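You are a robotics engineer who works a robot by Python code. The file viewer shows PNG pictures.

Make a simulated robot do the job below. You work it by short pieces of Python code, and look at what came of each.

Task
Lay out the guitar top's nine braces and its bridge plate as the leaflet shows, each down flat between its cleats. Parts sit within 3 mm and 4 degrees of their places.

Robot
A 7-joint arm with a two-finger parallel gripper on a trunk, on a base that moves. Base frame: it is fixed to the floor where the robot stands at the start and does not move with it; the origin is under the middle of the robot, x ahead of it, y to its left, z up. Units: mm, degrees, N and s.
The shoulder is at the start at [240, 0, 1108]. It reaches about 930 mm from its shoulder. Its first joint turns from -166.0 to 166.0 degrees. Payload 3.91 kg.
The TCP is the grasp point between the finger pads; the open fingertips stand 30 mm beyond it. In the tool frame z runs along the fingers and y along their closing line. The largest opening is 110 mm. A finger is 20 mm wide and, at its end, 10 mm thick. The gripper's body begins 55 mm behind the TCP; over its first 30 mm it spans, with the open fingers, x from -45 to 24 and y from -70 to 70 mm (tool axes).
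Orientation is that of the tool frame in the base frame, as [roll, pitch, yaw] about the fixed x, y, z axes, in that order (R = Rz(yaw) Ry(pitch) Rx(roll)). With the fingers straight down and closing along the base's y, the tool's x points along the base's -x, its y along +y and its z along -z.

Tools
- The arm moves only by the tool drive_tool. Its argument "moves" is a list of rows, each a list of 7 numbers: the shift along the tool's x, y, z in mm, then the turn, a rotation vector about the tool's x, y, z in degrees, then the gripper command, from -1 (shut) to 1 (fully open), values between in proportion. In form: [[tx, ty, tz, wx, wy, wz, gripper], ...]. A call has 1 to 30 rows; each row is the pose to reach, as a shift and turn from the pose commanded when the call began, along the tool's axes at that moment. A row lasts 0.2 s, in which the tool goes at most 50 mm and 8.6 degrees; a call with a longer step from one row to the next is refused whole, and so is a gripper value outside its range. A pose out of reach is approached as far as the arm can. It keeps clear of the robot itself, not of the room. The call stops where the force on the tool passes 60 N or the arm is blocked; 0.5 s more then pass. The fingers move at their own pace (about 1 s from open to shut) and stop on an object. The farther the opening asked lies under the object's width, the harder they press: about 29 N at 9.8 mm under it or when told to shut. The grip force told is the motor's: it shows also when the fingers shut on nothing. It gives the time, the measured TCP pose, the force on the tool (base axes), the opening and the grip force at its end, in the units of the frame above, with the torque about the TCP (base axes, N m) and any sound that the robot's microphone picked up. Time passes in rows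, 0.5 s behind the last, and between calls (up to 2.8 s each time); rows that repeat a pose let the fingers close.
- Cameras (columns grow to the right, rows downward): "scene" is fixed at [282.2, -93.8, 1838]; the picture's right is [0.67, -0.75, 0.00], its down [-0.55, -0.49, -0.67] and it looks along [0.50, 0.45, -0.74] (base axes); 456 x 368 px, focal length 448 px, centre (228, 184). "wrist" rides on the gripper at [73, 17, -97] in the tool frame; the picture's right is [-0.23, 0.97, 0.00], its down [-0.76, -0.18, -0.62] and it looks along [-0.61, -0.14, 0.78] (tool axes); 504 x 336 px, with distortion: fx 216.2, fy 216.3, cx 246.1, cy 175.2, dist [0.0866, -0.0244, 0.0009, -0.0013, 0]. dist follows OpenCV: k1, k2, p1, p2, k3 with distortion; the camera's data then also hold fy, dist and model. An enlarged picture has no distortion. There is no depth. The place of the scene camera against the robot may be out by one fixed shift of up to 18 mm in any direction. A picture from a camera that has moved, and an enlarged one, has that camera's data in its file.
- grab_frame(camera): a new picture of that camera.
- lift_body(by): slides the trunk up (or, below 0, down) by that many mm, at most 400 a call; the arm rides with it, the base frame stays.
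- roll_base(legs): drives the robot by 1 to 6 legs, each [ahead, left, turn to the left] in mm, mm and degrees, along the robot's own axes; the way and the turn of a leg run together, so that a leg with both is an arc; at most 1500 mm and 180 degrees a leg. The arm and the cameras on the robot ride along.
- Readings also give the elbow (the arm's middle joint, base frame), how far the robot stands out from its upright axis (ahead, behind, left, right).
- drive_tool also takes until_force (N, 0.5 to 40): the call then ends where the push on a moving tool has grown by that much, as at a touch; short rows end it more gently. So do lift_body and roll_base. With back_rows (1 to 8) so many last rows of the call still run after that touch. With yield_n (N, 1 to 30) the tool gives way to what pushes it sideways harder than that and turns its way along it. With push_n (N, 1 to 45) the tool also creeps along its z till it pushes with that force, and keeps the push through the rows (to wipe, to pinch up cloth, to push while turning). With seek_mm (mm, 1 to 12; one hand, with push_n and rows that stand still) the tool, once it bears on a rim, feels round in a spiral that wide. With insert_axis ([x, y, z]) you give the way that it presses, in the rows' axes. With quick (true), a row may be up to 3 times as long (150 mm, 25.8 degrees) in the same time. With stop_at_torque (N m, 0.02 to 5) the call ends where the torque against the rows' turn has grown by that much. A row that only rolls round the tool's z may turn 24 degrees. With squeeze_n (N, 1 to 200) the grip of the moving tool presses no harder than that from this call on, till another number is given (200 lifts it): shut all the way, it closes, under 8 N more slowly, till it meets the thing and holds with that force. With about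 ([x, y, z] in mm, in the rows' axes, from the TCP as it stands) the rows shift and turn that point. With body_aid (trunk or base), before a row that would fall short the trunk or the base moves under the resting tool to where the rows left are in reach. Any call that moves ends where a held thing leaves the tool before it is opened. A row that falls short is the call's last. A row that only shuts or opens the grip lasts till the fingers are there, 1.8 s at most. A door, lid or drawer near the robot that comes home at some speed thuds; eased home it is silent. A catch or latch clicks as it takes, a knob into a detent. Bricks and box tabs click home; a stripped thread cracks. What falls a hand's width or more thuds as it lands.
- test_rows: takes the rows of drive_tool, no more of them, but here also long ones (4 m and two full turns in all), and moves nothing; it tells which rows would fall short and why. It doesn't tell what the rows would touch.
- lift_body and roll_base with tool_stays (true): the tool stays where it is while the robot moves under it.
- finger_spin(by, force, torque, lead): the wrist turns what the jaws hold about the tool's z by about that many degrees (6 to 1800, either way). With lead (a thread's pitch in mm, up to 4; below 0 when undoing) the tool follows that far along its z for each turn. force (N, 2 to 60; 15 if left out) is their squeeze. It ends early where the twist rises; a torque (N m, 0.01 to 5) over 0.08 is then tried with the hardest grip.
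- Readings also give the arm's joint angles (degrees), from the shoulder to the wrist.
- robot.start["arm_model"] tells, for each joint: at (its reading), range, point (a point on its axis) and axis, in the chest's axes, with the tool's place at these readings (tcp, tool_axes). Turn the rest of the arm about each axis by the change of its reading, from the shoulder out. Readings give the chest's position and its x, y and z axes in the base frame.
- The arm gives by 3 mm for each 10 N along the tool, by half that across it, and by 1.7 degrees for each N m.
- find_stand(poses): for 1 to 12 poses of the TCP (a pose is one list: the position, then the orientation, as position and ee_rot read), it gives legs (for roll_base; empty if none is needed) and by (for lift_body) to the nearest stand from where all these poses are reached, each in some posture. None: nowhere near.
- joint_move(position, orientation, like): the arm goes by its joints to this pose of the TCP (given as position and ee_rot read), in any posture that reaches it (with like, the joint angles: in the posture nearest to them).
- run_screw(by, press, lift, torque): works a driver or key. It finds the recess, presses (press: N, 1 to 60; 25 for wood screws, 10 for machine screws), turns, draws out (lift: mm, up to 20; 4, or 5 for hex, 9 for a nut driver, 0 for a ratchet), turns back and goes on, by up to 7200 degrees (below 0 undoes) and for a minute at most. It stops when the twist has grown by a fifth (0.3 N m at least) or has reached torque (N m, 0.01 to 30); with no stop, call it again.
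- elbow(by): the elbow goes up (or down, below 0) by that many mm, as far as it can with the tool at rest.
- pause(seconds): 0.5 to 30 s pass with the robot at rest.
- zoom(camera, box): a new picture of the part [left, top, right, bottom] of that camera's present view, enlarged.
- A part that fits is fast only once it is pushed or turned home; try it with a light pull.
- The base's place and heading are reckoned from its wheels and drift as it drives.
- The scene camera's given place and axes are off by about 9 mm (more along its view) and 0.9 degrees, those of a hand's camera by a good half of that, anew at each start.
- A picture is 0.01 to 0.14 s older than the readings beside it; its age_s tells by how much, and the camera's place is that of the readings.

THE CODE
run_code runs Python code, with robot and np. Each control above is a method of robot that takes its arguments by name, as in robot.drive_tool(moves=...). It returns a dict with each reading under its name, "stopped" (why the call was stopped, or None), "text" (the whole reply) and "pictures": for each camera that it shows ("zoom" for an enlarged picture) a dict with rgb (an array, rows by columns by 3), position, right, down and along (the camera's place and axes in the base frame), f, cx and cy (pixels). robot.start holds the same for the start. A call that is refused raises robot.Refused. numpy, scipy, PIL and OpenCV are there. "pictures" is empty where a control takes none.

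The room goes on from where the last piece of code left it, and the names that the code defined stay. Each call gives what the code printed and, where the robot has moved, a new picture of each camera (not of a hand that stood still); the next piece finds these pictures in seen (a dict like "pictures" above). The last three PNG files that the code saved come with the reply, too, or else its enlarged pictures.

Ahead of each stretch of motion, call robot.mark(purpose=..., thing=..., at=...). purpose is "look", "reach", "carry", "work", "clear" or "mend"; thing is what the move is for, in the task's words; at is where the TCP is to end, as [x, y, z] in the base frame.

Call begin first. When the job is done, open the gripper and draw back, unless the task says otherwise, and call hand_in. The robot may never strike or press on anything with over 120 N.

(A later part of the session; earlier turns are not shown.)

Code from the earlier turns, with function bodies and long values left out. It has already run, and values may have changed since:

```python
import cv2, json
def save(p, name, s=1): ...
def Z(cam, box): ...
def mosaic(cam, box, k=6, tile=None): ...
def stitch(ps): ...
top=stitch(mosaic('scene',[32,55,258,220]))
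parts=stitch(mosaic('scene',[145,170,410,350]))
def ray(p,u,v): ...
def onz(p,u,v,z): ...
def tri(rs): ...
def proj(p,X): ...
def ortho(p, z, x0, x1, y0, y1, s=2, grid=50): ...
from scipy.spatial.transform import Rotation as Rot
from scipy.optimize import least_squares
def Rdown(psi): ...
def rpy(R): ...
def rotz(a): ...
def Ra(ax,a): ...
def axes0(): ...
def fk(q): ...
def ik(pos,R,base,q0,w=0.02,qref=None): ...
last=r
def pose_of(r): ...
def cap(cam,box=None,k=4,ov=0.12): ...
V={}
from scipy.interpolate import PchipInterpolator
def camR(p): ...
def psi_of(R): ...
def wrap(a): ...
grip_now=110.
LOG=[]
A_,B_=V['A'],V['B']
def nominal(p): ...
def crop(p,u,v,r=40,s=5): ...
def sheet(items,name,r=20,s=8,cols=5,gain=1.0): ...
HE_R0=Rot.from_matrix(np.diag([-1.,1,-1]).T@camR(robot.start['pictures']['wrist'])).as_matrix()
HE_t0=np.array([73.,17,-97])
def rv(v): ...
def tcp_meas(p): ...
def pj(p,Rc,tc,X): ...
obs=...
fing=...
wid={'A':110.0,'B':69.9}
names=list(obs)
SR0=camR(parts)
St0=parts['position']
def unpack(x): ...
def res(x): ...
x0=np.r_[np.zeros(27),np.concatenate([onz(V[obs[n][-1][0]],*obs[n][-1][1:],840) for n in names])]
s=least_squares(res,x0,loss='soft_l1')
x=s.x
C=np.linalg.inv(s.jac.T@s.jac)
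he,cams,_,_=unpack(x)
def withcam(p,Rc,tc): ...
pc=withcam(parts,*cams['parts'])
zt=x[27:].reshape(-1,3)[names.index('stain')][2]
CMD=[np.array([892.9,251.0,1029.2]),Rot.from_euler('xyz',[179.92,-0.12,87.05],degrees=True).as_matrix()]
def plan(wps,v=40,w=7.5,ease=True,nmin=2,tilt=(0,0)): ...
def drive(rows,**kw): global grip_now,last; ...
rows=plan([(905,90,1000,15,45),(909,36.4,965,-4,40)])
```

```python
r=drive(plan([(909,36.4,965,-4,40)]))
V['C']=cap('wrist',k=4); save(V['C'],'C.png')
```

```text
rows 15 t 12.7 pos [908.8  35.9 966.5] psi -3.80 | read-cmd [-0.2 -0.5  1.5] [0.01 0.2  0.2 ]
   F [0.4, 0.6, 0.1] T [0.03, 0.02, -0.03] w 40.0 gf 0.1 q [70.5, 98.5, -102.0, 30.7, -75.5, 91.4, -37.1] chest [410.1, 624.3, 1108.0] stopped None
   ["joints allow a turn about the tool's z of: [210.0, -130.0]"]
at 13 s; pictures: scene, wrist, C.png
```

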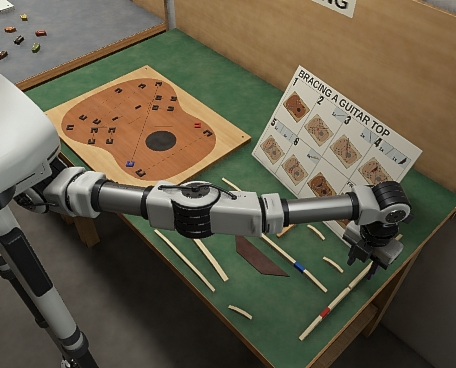

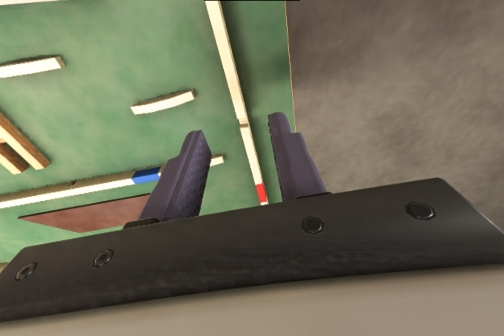

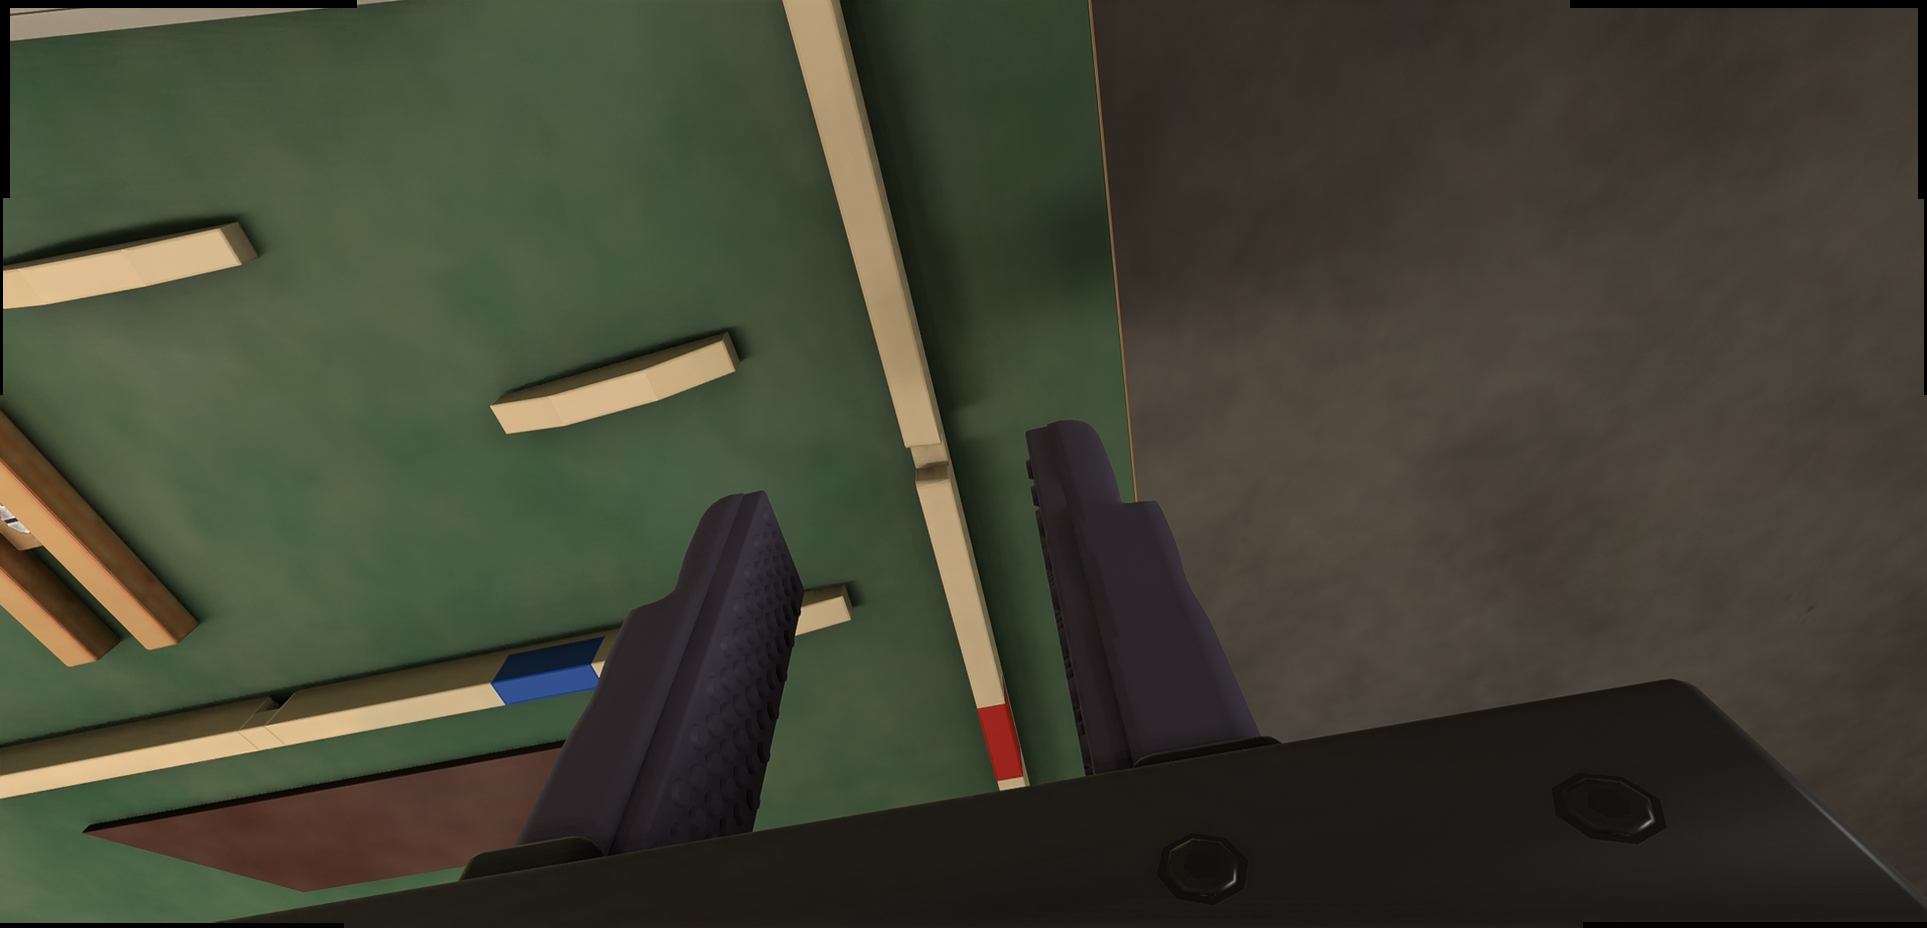

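```python
from scipy.ndimage import map_coordinates, gaussian_filter1d
PAR={}; PRI={}; FAC={}
def addp(n,v,sig=None,mean=None):
    PAR[n]=np.array(v,float)
    if sig is not None: PRI[n]=(np.array(v if mean is None else mean,float),np.broadcast_to(np.array(sig,float),PAR[n].shape).copy())
def rvf(v):
    a=np.radians(v); th=np.sqrt(a@a)
    K=np.array([[0,-a[2],a[1]],[a[2],0,-a[0]],[-a[1],a[0],0]])
    if th<1e-9: return np.eye(3)+K
    return np.eye(3)+np.sin(th)/th*K+(1-np.cos(th))/th**2*K@K
def solve(free=None,iters=6,facs=None,verbose=True,cscale=1.5):
    facs=list(FAC) if facs is None else facs
    used=set(n for k in facs for n in FAC[k][1])
    free=[n for n in (PAR if free is None else free) if n in used]
    off={};N=0
    for n in free: off[n]=N; N+=len(PAR[n])
    fl=[FAC[k] for k in facs if any(n in off for n in FAC[k][1])]
    for it in range(iters):
        H=np.eye(N)*1e-7; g=np.zeros(N); cost=0
        for fn,ns in fl:
            args=[PAR[n] for n in ns]; r=fn(*args); J=[];idx=[]
            for i,n in enumerate(ns):
                if n not in off: continue
                for j in range(len(args[i])):
                    a=list(args); a[i]=args[i].copy(); a[i][j]+=1e-4
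                    J.append((fn(*a)-r)/1e-4); idx.append(off[n]+j)
            J=np.array(J).T; w=1/(1+(r/cscale)**2); cost+=np.log1p((r/cscale)**2).sum()*cscale**2
            if it==0 and iters>3: w=1/np.sqrt(1+(r/cscale)**2)
            idx=np.array(idx); H[np.ix_(idx,idx)]+=J.T@(J*w[:,None]); g[idx]+=J.T@(w*r)
        for n in free:
            if n in PRI:
                m,s=PRI[n]; sl=np.arange(off[n],off[n]+len(m)); H[sl,sl]+=1/s**2; g[sl]+=(PAR[n]-m)/s**2
        dx=-np.linalg.solve(H,g)
        for n in free: PAR[n]=PAR[n]+dx[off[n]:off[n]+len(PAR[n])]
        if np.abs(dx).max()<2e-3: break
    C=np.sqrt(np.diag(np.linalg.inv(H))); 
    global SD; SD={n:C[off[n]:off[n]+len(PAR[n])] for n in free}
    if verbose: print('solve it',it,'cost %.1f'%cost,'nres',sum(len(fn(*[PAR[n] for n in ns])) for fn,ns in fl),'step %.3f'%np.abs(dx).max())
addp('he',x[:6],[6,6,8,.6,.6,.6],np.zeros(6)); addp('sc',x[6:12],[15,15,15,1,1,1],np.zeros(6)); addp('none',[0.],1)
def he_Rt(h): return HE_R0@rvf(h[3:]),HE_t0+h[:3]
def addview(k,cmd=None):
    p=V[k]; t,R=tcp_meas(p); p['t0'],p['R0']=t,R; p['cmd']=cmd
    addp('v_'+k,np.zeros(6),[.6,.6,.6,.12,.12,.12])
def tcp_of(k,v=None):
    v=PAR['v_'+k] if v is None else v
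    return V[k]['t0']+v[:3], rvf(v[3:])@V[k]['R0']
def camnames(k): return ['v_'+k,'he'] if V[k].get('cam')=='wrist' else ['sc','none']
def cam_of(k,a=None,b=None):
    if a is None: a,b=[PAR[n] for n in camnames(k)]
    if V[k].get('cam')=='wrist':
        t,R=tcp_of(k,a); Rh,th=he_Rt(b); return R@Rh,t+R@th
    return SR0@rvf(a[3:]),St0+a[:3]
def VC(k): return withcam(V[k],*cam_of(k))
for k in 'ABC': addview(k)
fing+= [('C',(10,-1,30),764.5,490),('C',(-10,-1,30),805,592),('C',(10,1,30),1025.5,431)]; wid['C']=40.0
addp('fg',[0.7,0,0],[1,1,.5],[0,0,0])
def ffing(h,fg):
    Rh,th=he_Rt(h)
    return np.concatenate([(pj(V[k],Rh,th,[a*(1+fg[2]/10),b*(wid[k]/2+fg[0]),c+fg[1]])[0]-(u,v))/1.0 for k,(a,b,c),u,v in fing])
FAC['fing']=(ffing,['he','fg'])
obs['f2'].append(('C',722,339)); obs['b1'].append(('C',591,663)); obs['b2'].append(('C',491,683)); obs['bend'].append(('C',843,593)); obs['pl4'].append(('C',84,832)); obs['pl3'].append(('C',303,891))
def addpoint(n,k,u,v,sig=1.5):
    FAC[('pt',n,k)]=((lambda a,b,X,k=k,u=u,v=v:(pj(V[k],*cam_of(k,a,b),X)[0]-(u,v))/sig),camnames(k)+['p_'+n])
for n,X in zip(names,x[27:].reshape(-1,3)):
    addp('p_'+n,X)
    for k,u,v in obs[n]: addpoint(n,k,u,v)
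FAC['flat']=((lambda a,b,c,d:np.array([a[2]-b[2],a[2]-c[2],a[2]-d[2]])/0.1),['p_ptip','p_pl2','p_pl3','p_pl4'])
solve(iters=12)
for n in ['he','sc','fg','v_A','v_B','v_C','p_stain','p_ptip','p_b1','p_bs']: print(n,PAR[n],SD[n])
pc=VC('parts'); zt=PAR['p_stain'][2]
ends={'red':((930,1015),(1538,389)),'blue':((1088,728),(398,150)),'cross':((490,663),(161,237)),'tl':((416,724),(61,361)),'ts':((730,270),(464,50)),'f1':((1075,415),(978,332)),'f2':((1185,610),(1071,526)),'f3':((639,888),(504,817)),'f4':((328,180),(215,146))}
for n,(a,b) in ends.items():
    a=onz(pc,*a,zt+5); b=onz(pc,*b,zt+5); d=b-a
    print(n,(a+b)/2,np.linalg.norm(d).round(1),np.degrees(np.arctan2(d[1],d[0])).round(2))
```

```text
solve it 5 cost 10.0 nres 123 step 0.000
he [-9.08  2.71  2.38  0.23  0.15  0.3 ] [0.48 0.34 1.09 0.18 0.12 0.07]
sc [ 12.41  -3.   -17.15  -0.11   0.29  -0.98] [5.84 5.21 4.34 0.23 0.32 0.23]
fg [ 0.79 -0.12 -0.21] [0.14 0.99 0.07]
v_A [-0.03  0.15 -0.24  0.06  0.   -0.02] [0.54 0.56 0.55 0.11 0.11 0.09]
v_B [-0.22 -0.1   0.16  0.    0.03  0.04] [0.49 0.5  0.52 0.11 0.11 0.09]
v_C [ 0.23 -0.05  0.12  0.02 -0.02 -0.07] [0.53 0.58 0.54 0.11 0.12 0.09]
p_stain [813.69 131.17 859.69] [0.63 0.73 1.53]
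p_ptip [826.01 164.08 863.45] [0.6  0.68 1.43]
p_b1 [861.13 143.77 875.44] [0.55 0.59 1.39]
p_bs [1117.46  569.51  879.44] [4.02 2.24 4.66]
red [920.1   36.63 864.69] 412.4 -4.07
blue [868.24 279.09 864.69] 410.6 85.49
cross [742.57 397.27 864.69] 265.3 76.89
tl [683.81 389.14 864.69] 237.0 84.52
ts [943.95 414.4  864.69] 181.6 84.41
f1 [979.13 192.35 864.69] 57.8 81.91
f2 [925.39 104.14 864.69] 57.4 88.01
f3 [673.18 190.33 864.69] 58.6 102.95
f4 [838.14 521.54 864.69] 57.6 111.74
at 13 s; pictures: none, as the robot has not moved
```

```python
# gripper mask in wrist mosaics (normalised coords -> per view), from its dark colour
def gmask(p):
    if p.get('cam')!='wrist': return np.ones(p['rgb'].shape[:2],bool)
    if 'gm' in p: return p['gm']
    H,W=p['rgb'].shape[:2]; m=np.zeros((H,W),np.uint8)
    s=p['f']/864.8; cv=lambda u,v:((u-940.2)*s+p['cx'],(v-671.2)*s+p['cy'])
    cv2.fillPoly(m,[np.int32([cv(-400,1010),cv(1680,672),cv(2400,1250),cv(2400,2500),cv(-400,2500)])],1)
    Rh,th=he_Rt(PAR['he']); w=p['width']/2
    for sg in (-1,1):
        for box in ([(-11,11),(w-1,w+11.5),(5,31)],[(-13,13),(w-1,w+17),(-55,8)],[(-22,22),(w-1,w+26),(-60,-42)]):
            P=np.array([[a,sg*b,c] for a in box[0] for b in box[1] for c in box[2]])
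            cv2.fillConvexPoly(m,cv2.convexHull(np.int32(pj(p,Rh,th,P))),1)
    m[~p['valid']]=1
    p['gm']=cv2.dilate(m,np.ones((7,7),np.uint8))==0
    return p['gm']
for k in 'ABC': V[k]['width']=wid[k]
def gray(p,wts):
    key=('g',)+tuple(wts)
    if key not in p: p[key]=(p['rgb'].astype(np.float32)@np.array(wts,np.float32))
    return p[key]
def find_edge(k,P,Q,sign,rng=4,wts=(.6,.3,.1),step=3,minG=3,trim=2.5,ridge=False,mask=None,minn=3):
    """edge from pixel P to Q; sign=+1: brighter to the left normal (-dy,dx) side. returns measured points"""
    p=V[k]; G=gray(p,wts); H,W=G.shape; d=Q-P; L=np.linalg.norm(d)
    if L<2*trim+2 or L>2e4: return None
    d=d/L; n=np.array([-d[1],d[0]])
    ts=np.arange(trim,L-trim+1e-6,min(step,max((L-2*trim)/4,0.7))); C=P+np.outer(ts,d)
    ok=(C[:,0]>rng+4)&(C[:,0]<W-rng-4)&(C[:,1]>rng+4)&(C[:,1]<H-rng-4); C=C[ok]
    if len(C)<minn: return None
    m=gmask(p) if mask is None else mask
    C=C[m[C[:,1].astype(int),C[:,0].astype(int)]]
    if len(C)<minn: return None
    os_=np.arange(-rng-3,rng+3.01,0.25); prof=0
    for a in (-1,0,1):
        S=C[:,None,:]+os_[None,:,None]*n+a*d*0.8
        prof=prof+map_coordinates(G,[S[...,1]-0.5,S[...,0]-0.5],order=1)/3
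    if ridge: g=gaussian_filter1d(prof,4*ridge,axis=1,order=2)*16*ridge
    else:
        g=gaussian_filter1d(prof,3,axis=1,order=1)*4; g=g*sign if sign else np.abs(g)
    g=g[:,12:-12]; o=os_[12:-12]; i=g.argmax(1); gm=g.max(1)
    ok=(i>0)&(i<len(o)-1)&(gm>minG)
    if ok.sum()<minn: return None
    ii=np.clip(i,1,len(o)-2); r_=np.arange(len(i)); a,b,c=g[r_,ii-1],g[r_,ii],g[r_,ii+1]
    off=o[ii]+0.25*0.5*(a-c)/np.minimum(a-2*b+c,-1e-6)
    t=((C-P)@d)[ok]; off=off[ok]
    best=None
    rs=np.random.RandomState(0)
    for _ in range(40):
        i1,i2=rs.choice(len(t),2,replace=False); sl=(off[i1]-off[i2])/(t[i1]-t[i2]) if t.max()-t.min()>12 else 0; inl=np.abs(off-off[i1]-sl*(t-t[i1]))<0.7
        if best is None or inl.sum()>best.sum(): best=inl
    if best.sum()<max(minn,0.45*len(C)): return None
    t=t[best]; off=off[best]; tm=t.mean(); sd=t.std()
    sl=np.polyfit(t-tm,off,1)[0] if sd>4 else 0
    pts=np.array([P+(tm+e*sd)*d+(off.mean()+sl*e*sd)*n for e in (-1,1)])
    return pts,int(best.sum())
def line_res(uv,pts):
    d=uv[1]-uv[0]; d=d/np.sqrt(d@d); return (pts-uv[0])@np.array([-d[1],d[0]])
def clipseg(Rc,tc,E):
    z=(E-tc)@Rc[:,2]
    if z.max()<30: return None
    E=E.copy()
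    for i in (0,1):
        if z[i]<30: E[i]=E[i]+(E[1-i]-E[i])*(30-z[i])/(z[1-i]-z[i])
    return E
def plane_res(p,Rc,tc,E,pts):
    a=(E[0]-tc)@Rc; b=(E[1]-tc)@Rc
    n=np.array([a[1]*b[2]-a[2]*b[1],a[2]*b[0]-a[0]*b[2],a[0]*b[1]-a[1]*b[0]])
    return ((pts[:,0]-p['cx'])*n[0]+(pts[:,1]-p['cy'])*n[1]+p['f']*n[2])/np.hypot(n[0],n[1])
def measure(obj,k,model,pn,opts,rng=4,sig0=0.35,mask=None):
    """model(*params)->edges (n,2,3); opts[i]=dict for find_edge or None"""
    Rc,tc=cam_of(k); E=model(*[PAR[n] for n in pn]); ms=[]
    if callable(opts): opts=opts(E,tc)
    for i,(e,o) in enumerate(zip(E,opts)):
        if o is None: continue
        o=dict(o); sg=o.pop('sig',1); e=clipseg(Rc,tc,e)
        if e is None: continue
        uv=pj(V[k],Rc,tc,e); m=find_edge(k,uv[0],uv[1],rng=min(rng,o.pop('maxr',99)),mask=mask,**o)
        if m is not None: ms.append((i,m[0],sg*np.hypot(sig0,0.8/np.sqrt(m[1]))))
    FAC.pop((obj,k),None); MEAS[(obj,k)]=ms
    if not ms: return 0
    idx=np.array([m[0] for m in ms]); pts=np.array([m[1] for m in ms]); sg=np.array([m[2] for m in ms]); p=V[k]
    def fn(a,b,*ps):
        Rc,tc=cam_of(k,a,b); Y=(model(*ps)[idx]-tc)@Rc; n=np.cross(Y[:,0],Y[:,1])
        return (((pts[:,:,0]-p['cx'])*n[:,None,0]+(pts[:,:,1]-p['cy'])*n[:,None,1]+p['f']*n[:,None,2])/(np.hypot(n[:,0],n[:,1])*sg)[:,None]).ravel()
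    FAC[(obj,k)]=(fn,camnames(k)+pn); return len(ms)
MEAS={}
def brace_local(d):
    L,w,h,e,tl=d[:5]; us=[-L/2,-L/2+tl,L/2-tl,L/2]; zs=[e,h,h,e]; E=[]
    # top outline, clockwise seen from above => inside is to the image-normal side
    for i in range(3): E.append([[us[i],w/2,zs[i]],[us[i+1],w/2,zs[i+1]]])
    E.append([[us[3],w/2,e],[us[3],-w/2,e]])
    for i in (2,1,0): E.append([[us[i+1],-w/2,zs[i+1]],[us[i],-w/2,zs[i]]])
    E.append([[us[0],-w/2,e],[us[0],w/2,e]])
    # bottom outline
    E+= [[[us[0],w/2,0],[us[3],w/2,0]],[[us[3],w/2,0],[us[3],-w/2,0]],[[us[3],-w/2,0],[us[0],-w/2,0]],[[us[0],-w/2,0],[us[0],w/2,0]]]
    return np.array(E,float)
def place2(E,ps,z):
    c,s=np.cos(np.radians(ps[2])),np.sin(np.radians(ps[2]))
    return E@np.array([[c,s,0],[-s,c,0],[0,0,1]])+[ps[0],ps[1],z]
def brace_model(ps,d,z): return place2(brace_local(d),ps,z[0])
def brace_opts(E,tc):
    o=[dict(sign=1) for _ in range(8)]
    for e in E[8:12]:
        d=e[1]-e[0]; out=np.array([-d[1],d[0],0]); out/=np.linalg.norm(out); v=tc-e.mean(0)
        o.append(dict(sign=1,wts=(1,-.3,0),sig=2.5,maxr=2.5,minG=1.5) if (v@out)/v[2]>0.2 else None)
    return o
addp('zt',[zt],10)
DIM={'red':'X','blue':'X','cross':'C','tl':'TL','ts':'TS','f1':'F','f2':'F','f3':'F','f4':'F'}
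for n,d in {'X':[411.5,8,15.5,5,67],'C':[265,12,15,5,50],'TL':[237,7,13,5,50],'TS':[181.6,7,13,5,50],'F':[57.6,7,10,5,17]}.items(): addp('d_'+n,d,[5,2,3,2,8])
for n,(a,b) in ends.items():
    a=onz(pc,*a,zt+5); b=onz(pc,*b,zt+5); d=b-a; addp('b_'+n,[*((a+b)/2)[:2],np.degrees(np.arctan2(d[1],d[0]))],[20,20,10])
def draw(k,name,models,box=None,s=1,gain=1):
    im=np.clip(V[k]['rgb'].astype(float)*gain,0,255).astype(np.uint8); Rc,tc=cam_of(k); x0=y0=0
    if box is not None: x0,y0,x1,y1=[int(b) for b in box]; x0=max(x0,0); y0=max(y0,0); im=im[y0:y1,x0:x1]
    im=np.ascontiguousarray(cv2.resize(im,None,fx=s,fy=s,interpolation=cv2.INTER_CUBIC))
    for E in models:
        for e in E:
            e=clipseg(Rc,tc,e)
            if e is None: continue
            uv=(pj(V[k],Rc,tc,e)-[x0,y0])*s-0.5
            if np.abs(uv).max()<1e5: cv2.line(im,tuple(np.int32(uv[0]*16)),tuple(np.int32(uv[1]*16)),(0,255,255),1,cv2.LINE_AA,4)
    for (o,kk),ms in MEAS.items():
        if kk==k and (o,kk) in FAC:
            for m in ms:
                for q in m[1]: cv2.circle(im,tuple(np.int32((q-[x0,y0])*s)),2,(255,0,255),-1)
    if name: save(im,name)
    return im
for rng in (7,4,2.5):
    for n in DIM:
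        for k in ('parts','A','B','C'): measure(n,k,brace_model,['b_'+n,'d_'+DIM[n],'zt'],brace_opts,rng=rng if k!='parts' else min(rng,4))
    solve(iters=8)
for n in PAR:
    if n[:2] in('d_','b_','v_') or n in('he','sc','zt','fg'): print(n,PAR[n],SD.get(n))
bm=lambda:[brace_model(PAR['b_'+n],PAR['d_'+DIM[n]],PAR['zt'])[:8] for n in DIM]
draw('C','dC.png',bm()); draw('parts','dP.png',bm()); draw('B','dB.png',bm());
```

```text
solve it 7 cost 153.9 nres 481 step 0.009
solve it 7 cost 71.6 nres 491 step 0.002
solve it 7 cost 73.7 nres 503 step 0.002
he [-9.29  2.69  2.34  0.31  0.14  0.3 ] [0.29 0.22 1.07 0.08 0.08 0.06]
sc [ 13.75  -8.1  -25.     0.2    0.09  -0.95] [1.51 1.39 1.91 0.05 0.07 0.06]
v_A [ 0.04  0.38 -0.17  0.03 -0.03 -0.03] [0.48 0.5  0.42 0.08 0.09 0.07]
v_B [-0.41 -0.41  0.29  0.03 -0.02  0.01] [0.38 0.4  0.38 0.09 0.08 0.07]
v_C [ 0.35  0.05 -0.08  0.03 -0.02 -0.05] [0.47 0.55 0.4  0.08 0.09 0.07]
fg [ 0.76 -0.15 -0.22] [0.14 0.99 0.07]
zt [860.42] [1.19]
d_X [410.3    8.08  15.18   5.21  64.57] [0.75 0.04 0.13 0.16 1.46]
d_C [264.35  12.23  15.09   5.11  50.36] [0.54 0.07 0.15 0.17 0.78]
d_TL [236.85   7.15  13.14   5.13  50.39] [0.49 0.07 0.15 0.17 0.87]
d_TS [180.6    7.12  12.98   5.09  50.29] [0.38 0.07 0.26 0.23 1.32]
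d_F [58.1   7.08 11.1   5.17 17.59] [0.12 0.03 0.12 0.12 0.28]
b_red [919.06  37.1   -3.92] [0.49 0.53 0.09]
b_blue [867.86 278.8   85.45] [0.37 0.38 0.09]
b_cross [742.69 396.34  76.94] [0.51 0.52 0.09]
b_tl [684.04 387.86  84.33] [0.57 0.56 0.09]
b_ts [943.54 413.7   84.49] [0.49 0.48 0.09]
b_f1 [977.88 192.22  81.78] [0.4  0.41 0.11]
b_f2 [924.18 104.07  87.61] [0.41 0.45 0.11]
b_f3 [673.4  189.47 103.11] [0.57 0.5  0.16]
b_f4 [837.93 520.36 110.86] [0.56 0.63 0.2 ]
at 13 s; pictures: dC.png, dP.png, dB.png
```

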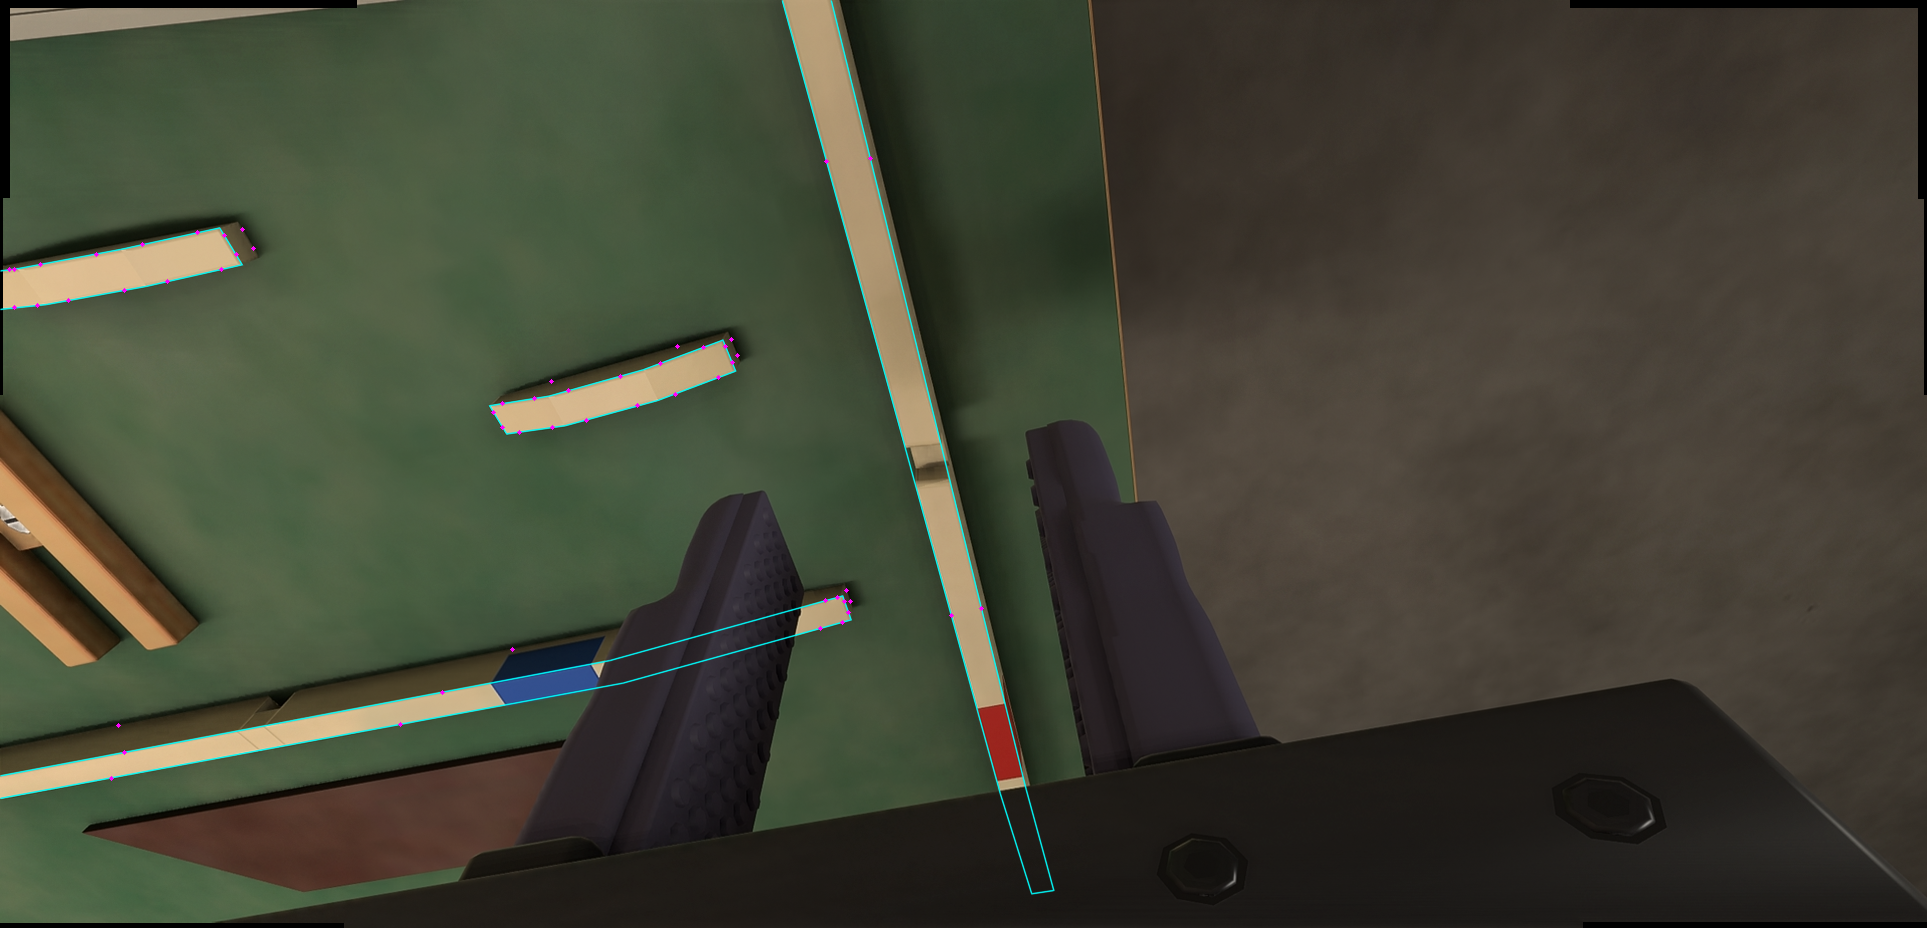

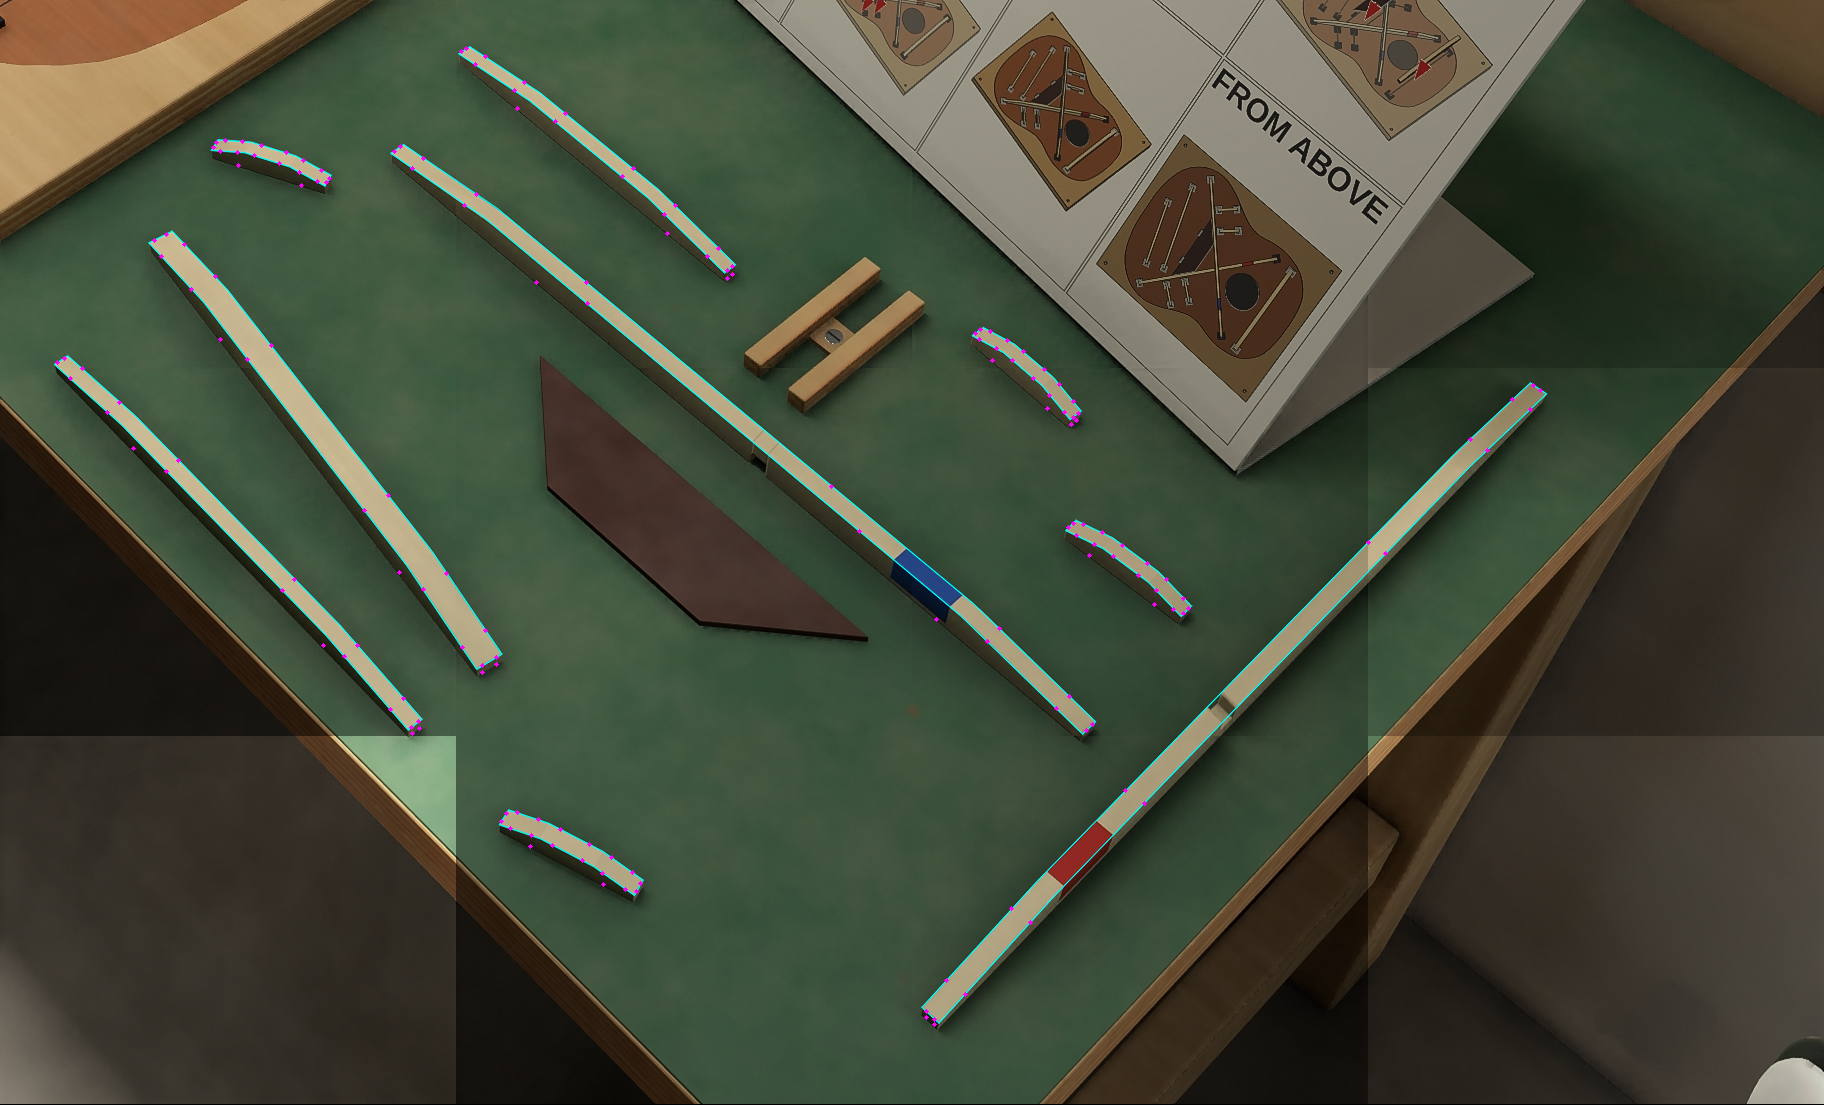

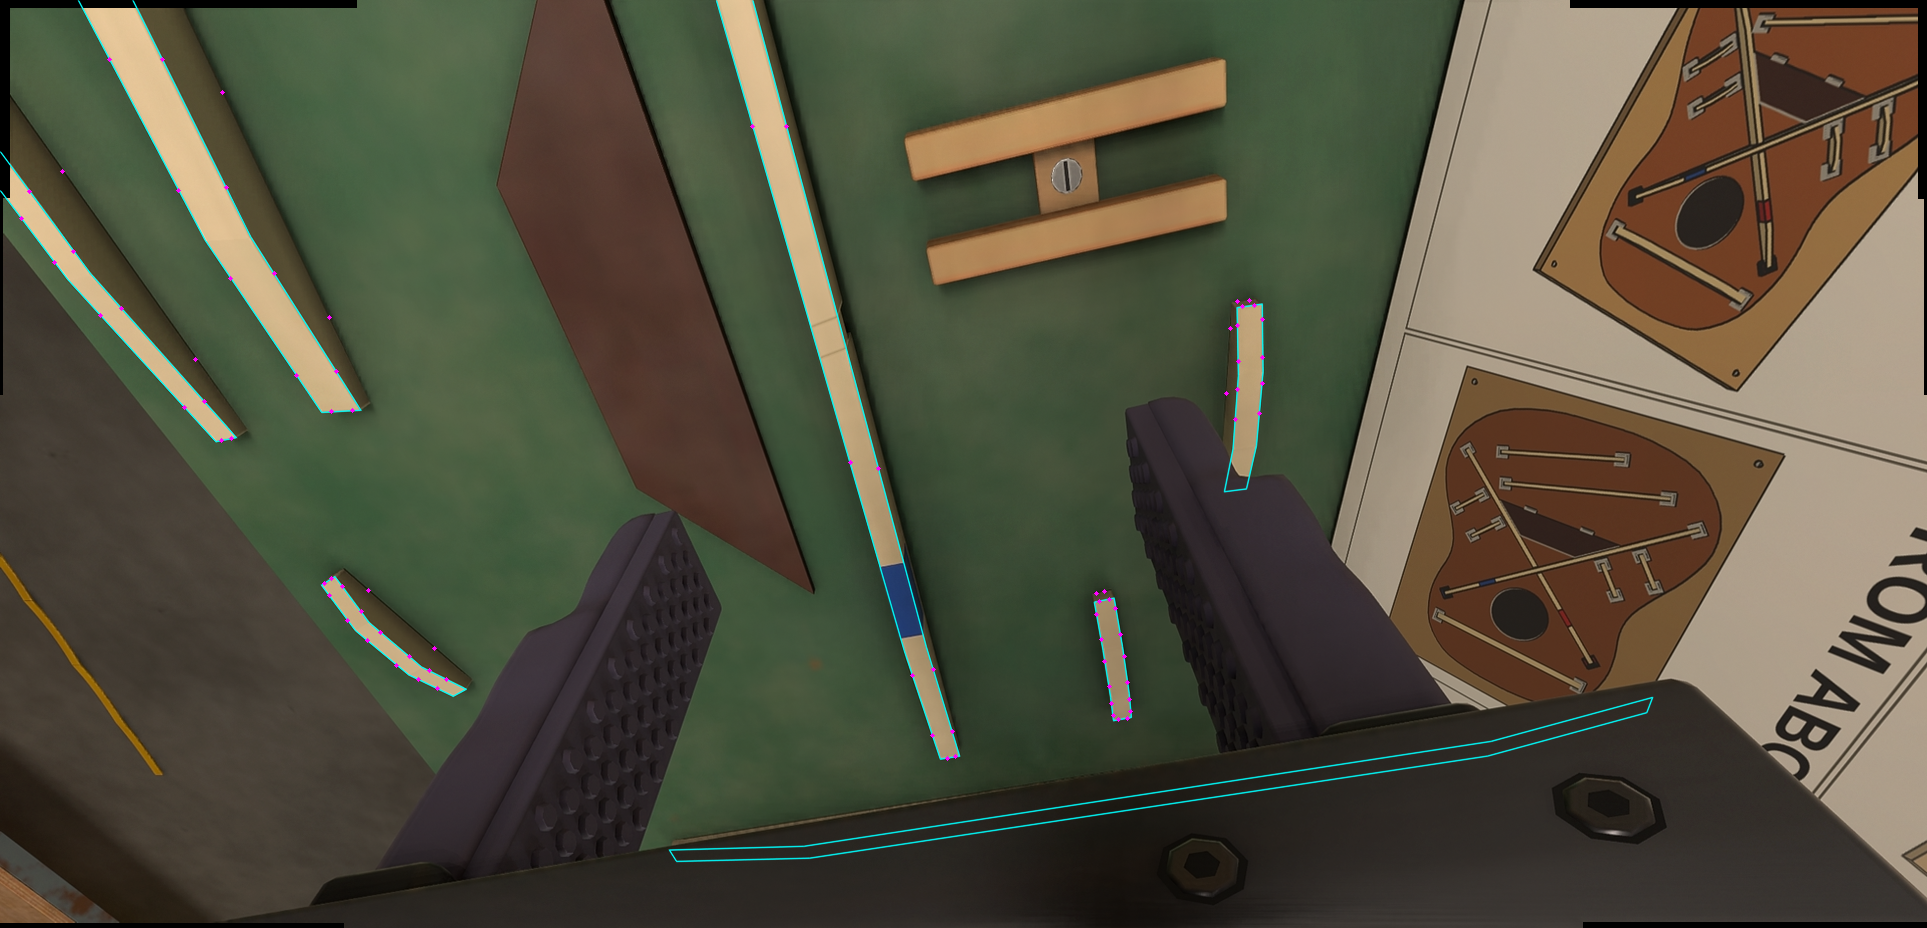

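```python
sheet([(C_:=V['C'],930,465,'notch'),(A_,1686,528,'redcleat'),(V['B'],832,335,'bluenotch'),(V['C'],262,722,'bluenotch'),(top,994,422,'red'),(top,590,654,'blue'),(top,652,708,'cross'),(top,372,452,'f')],'s.png',r=50,s=4,cols=4,gain=1.6)
solve(iters=3)
print(PAR['p_bs'],PAR['p_bc'])
zb=PAR['p_bs'][2]
save(ortho(VC('top'),zb,690,1190,530,1170,2.5),'o2.png')
```

```text
solve it 0 cost 73.7 nres 503 step 0.001
[1117.01  569.39  879.81] [1133.98  549.24  878.9 ]
at 13 s; pictures: s.png, o2.png
```

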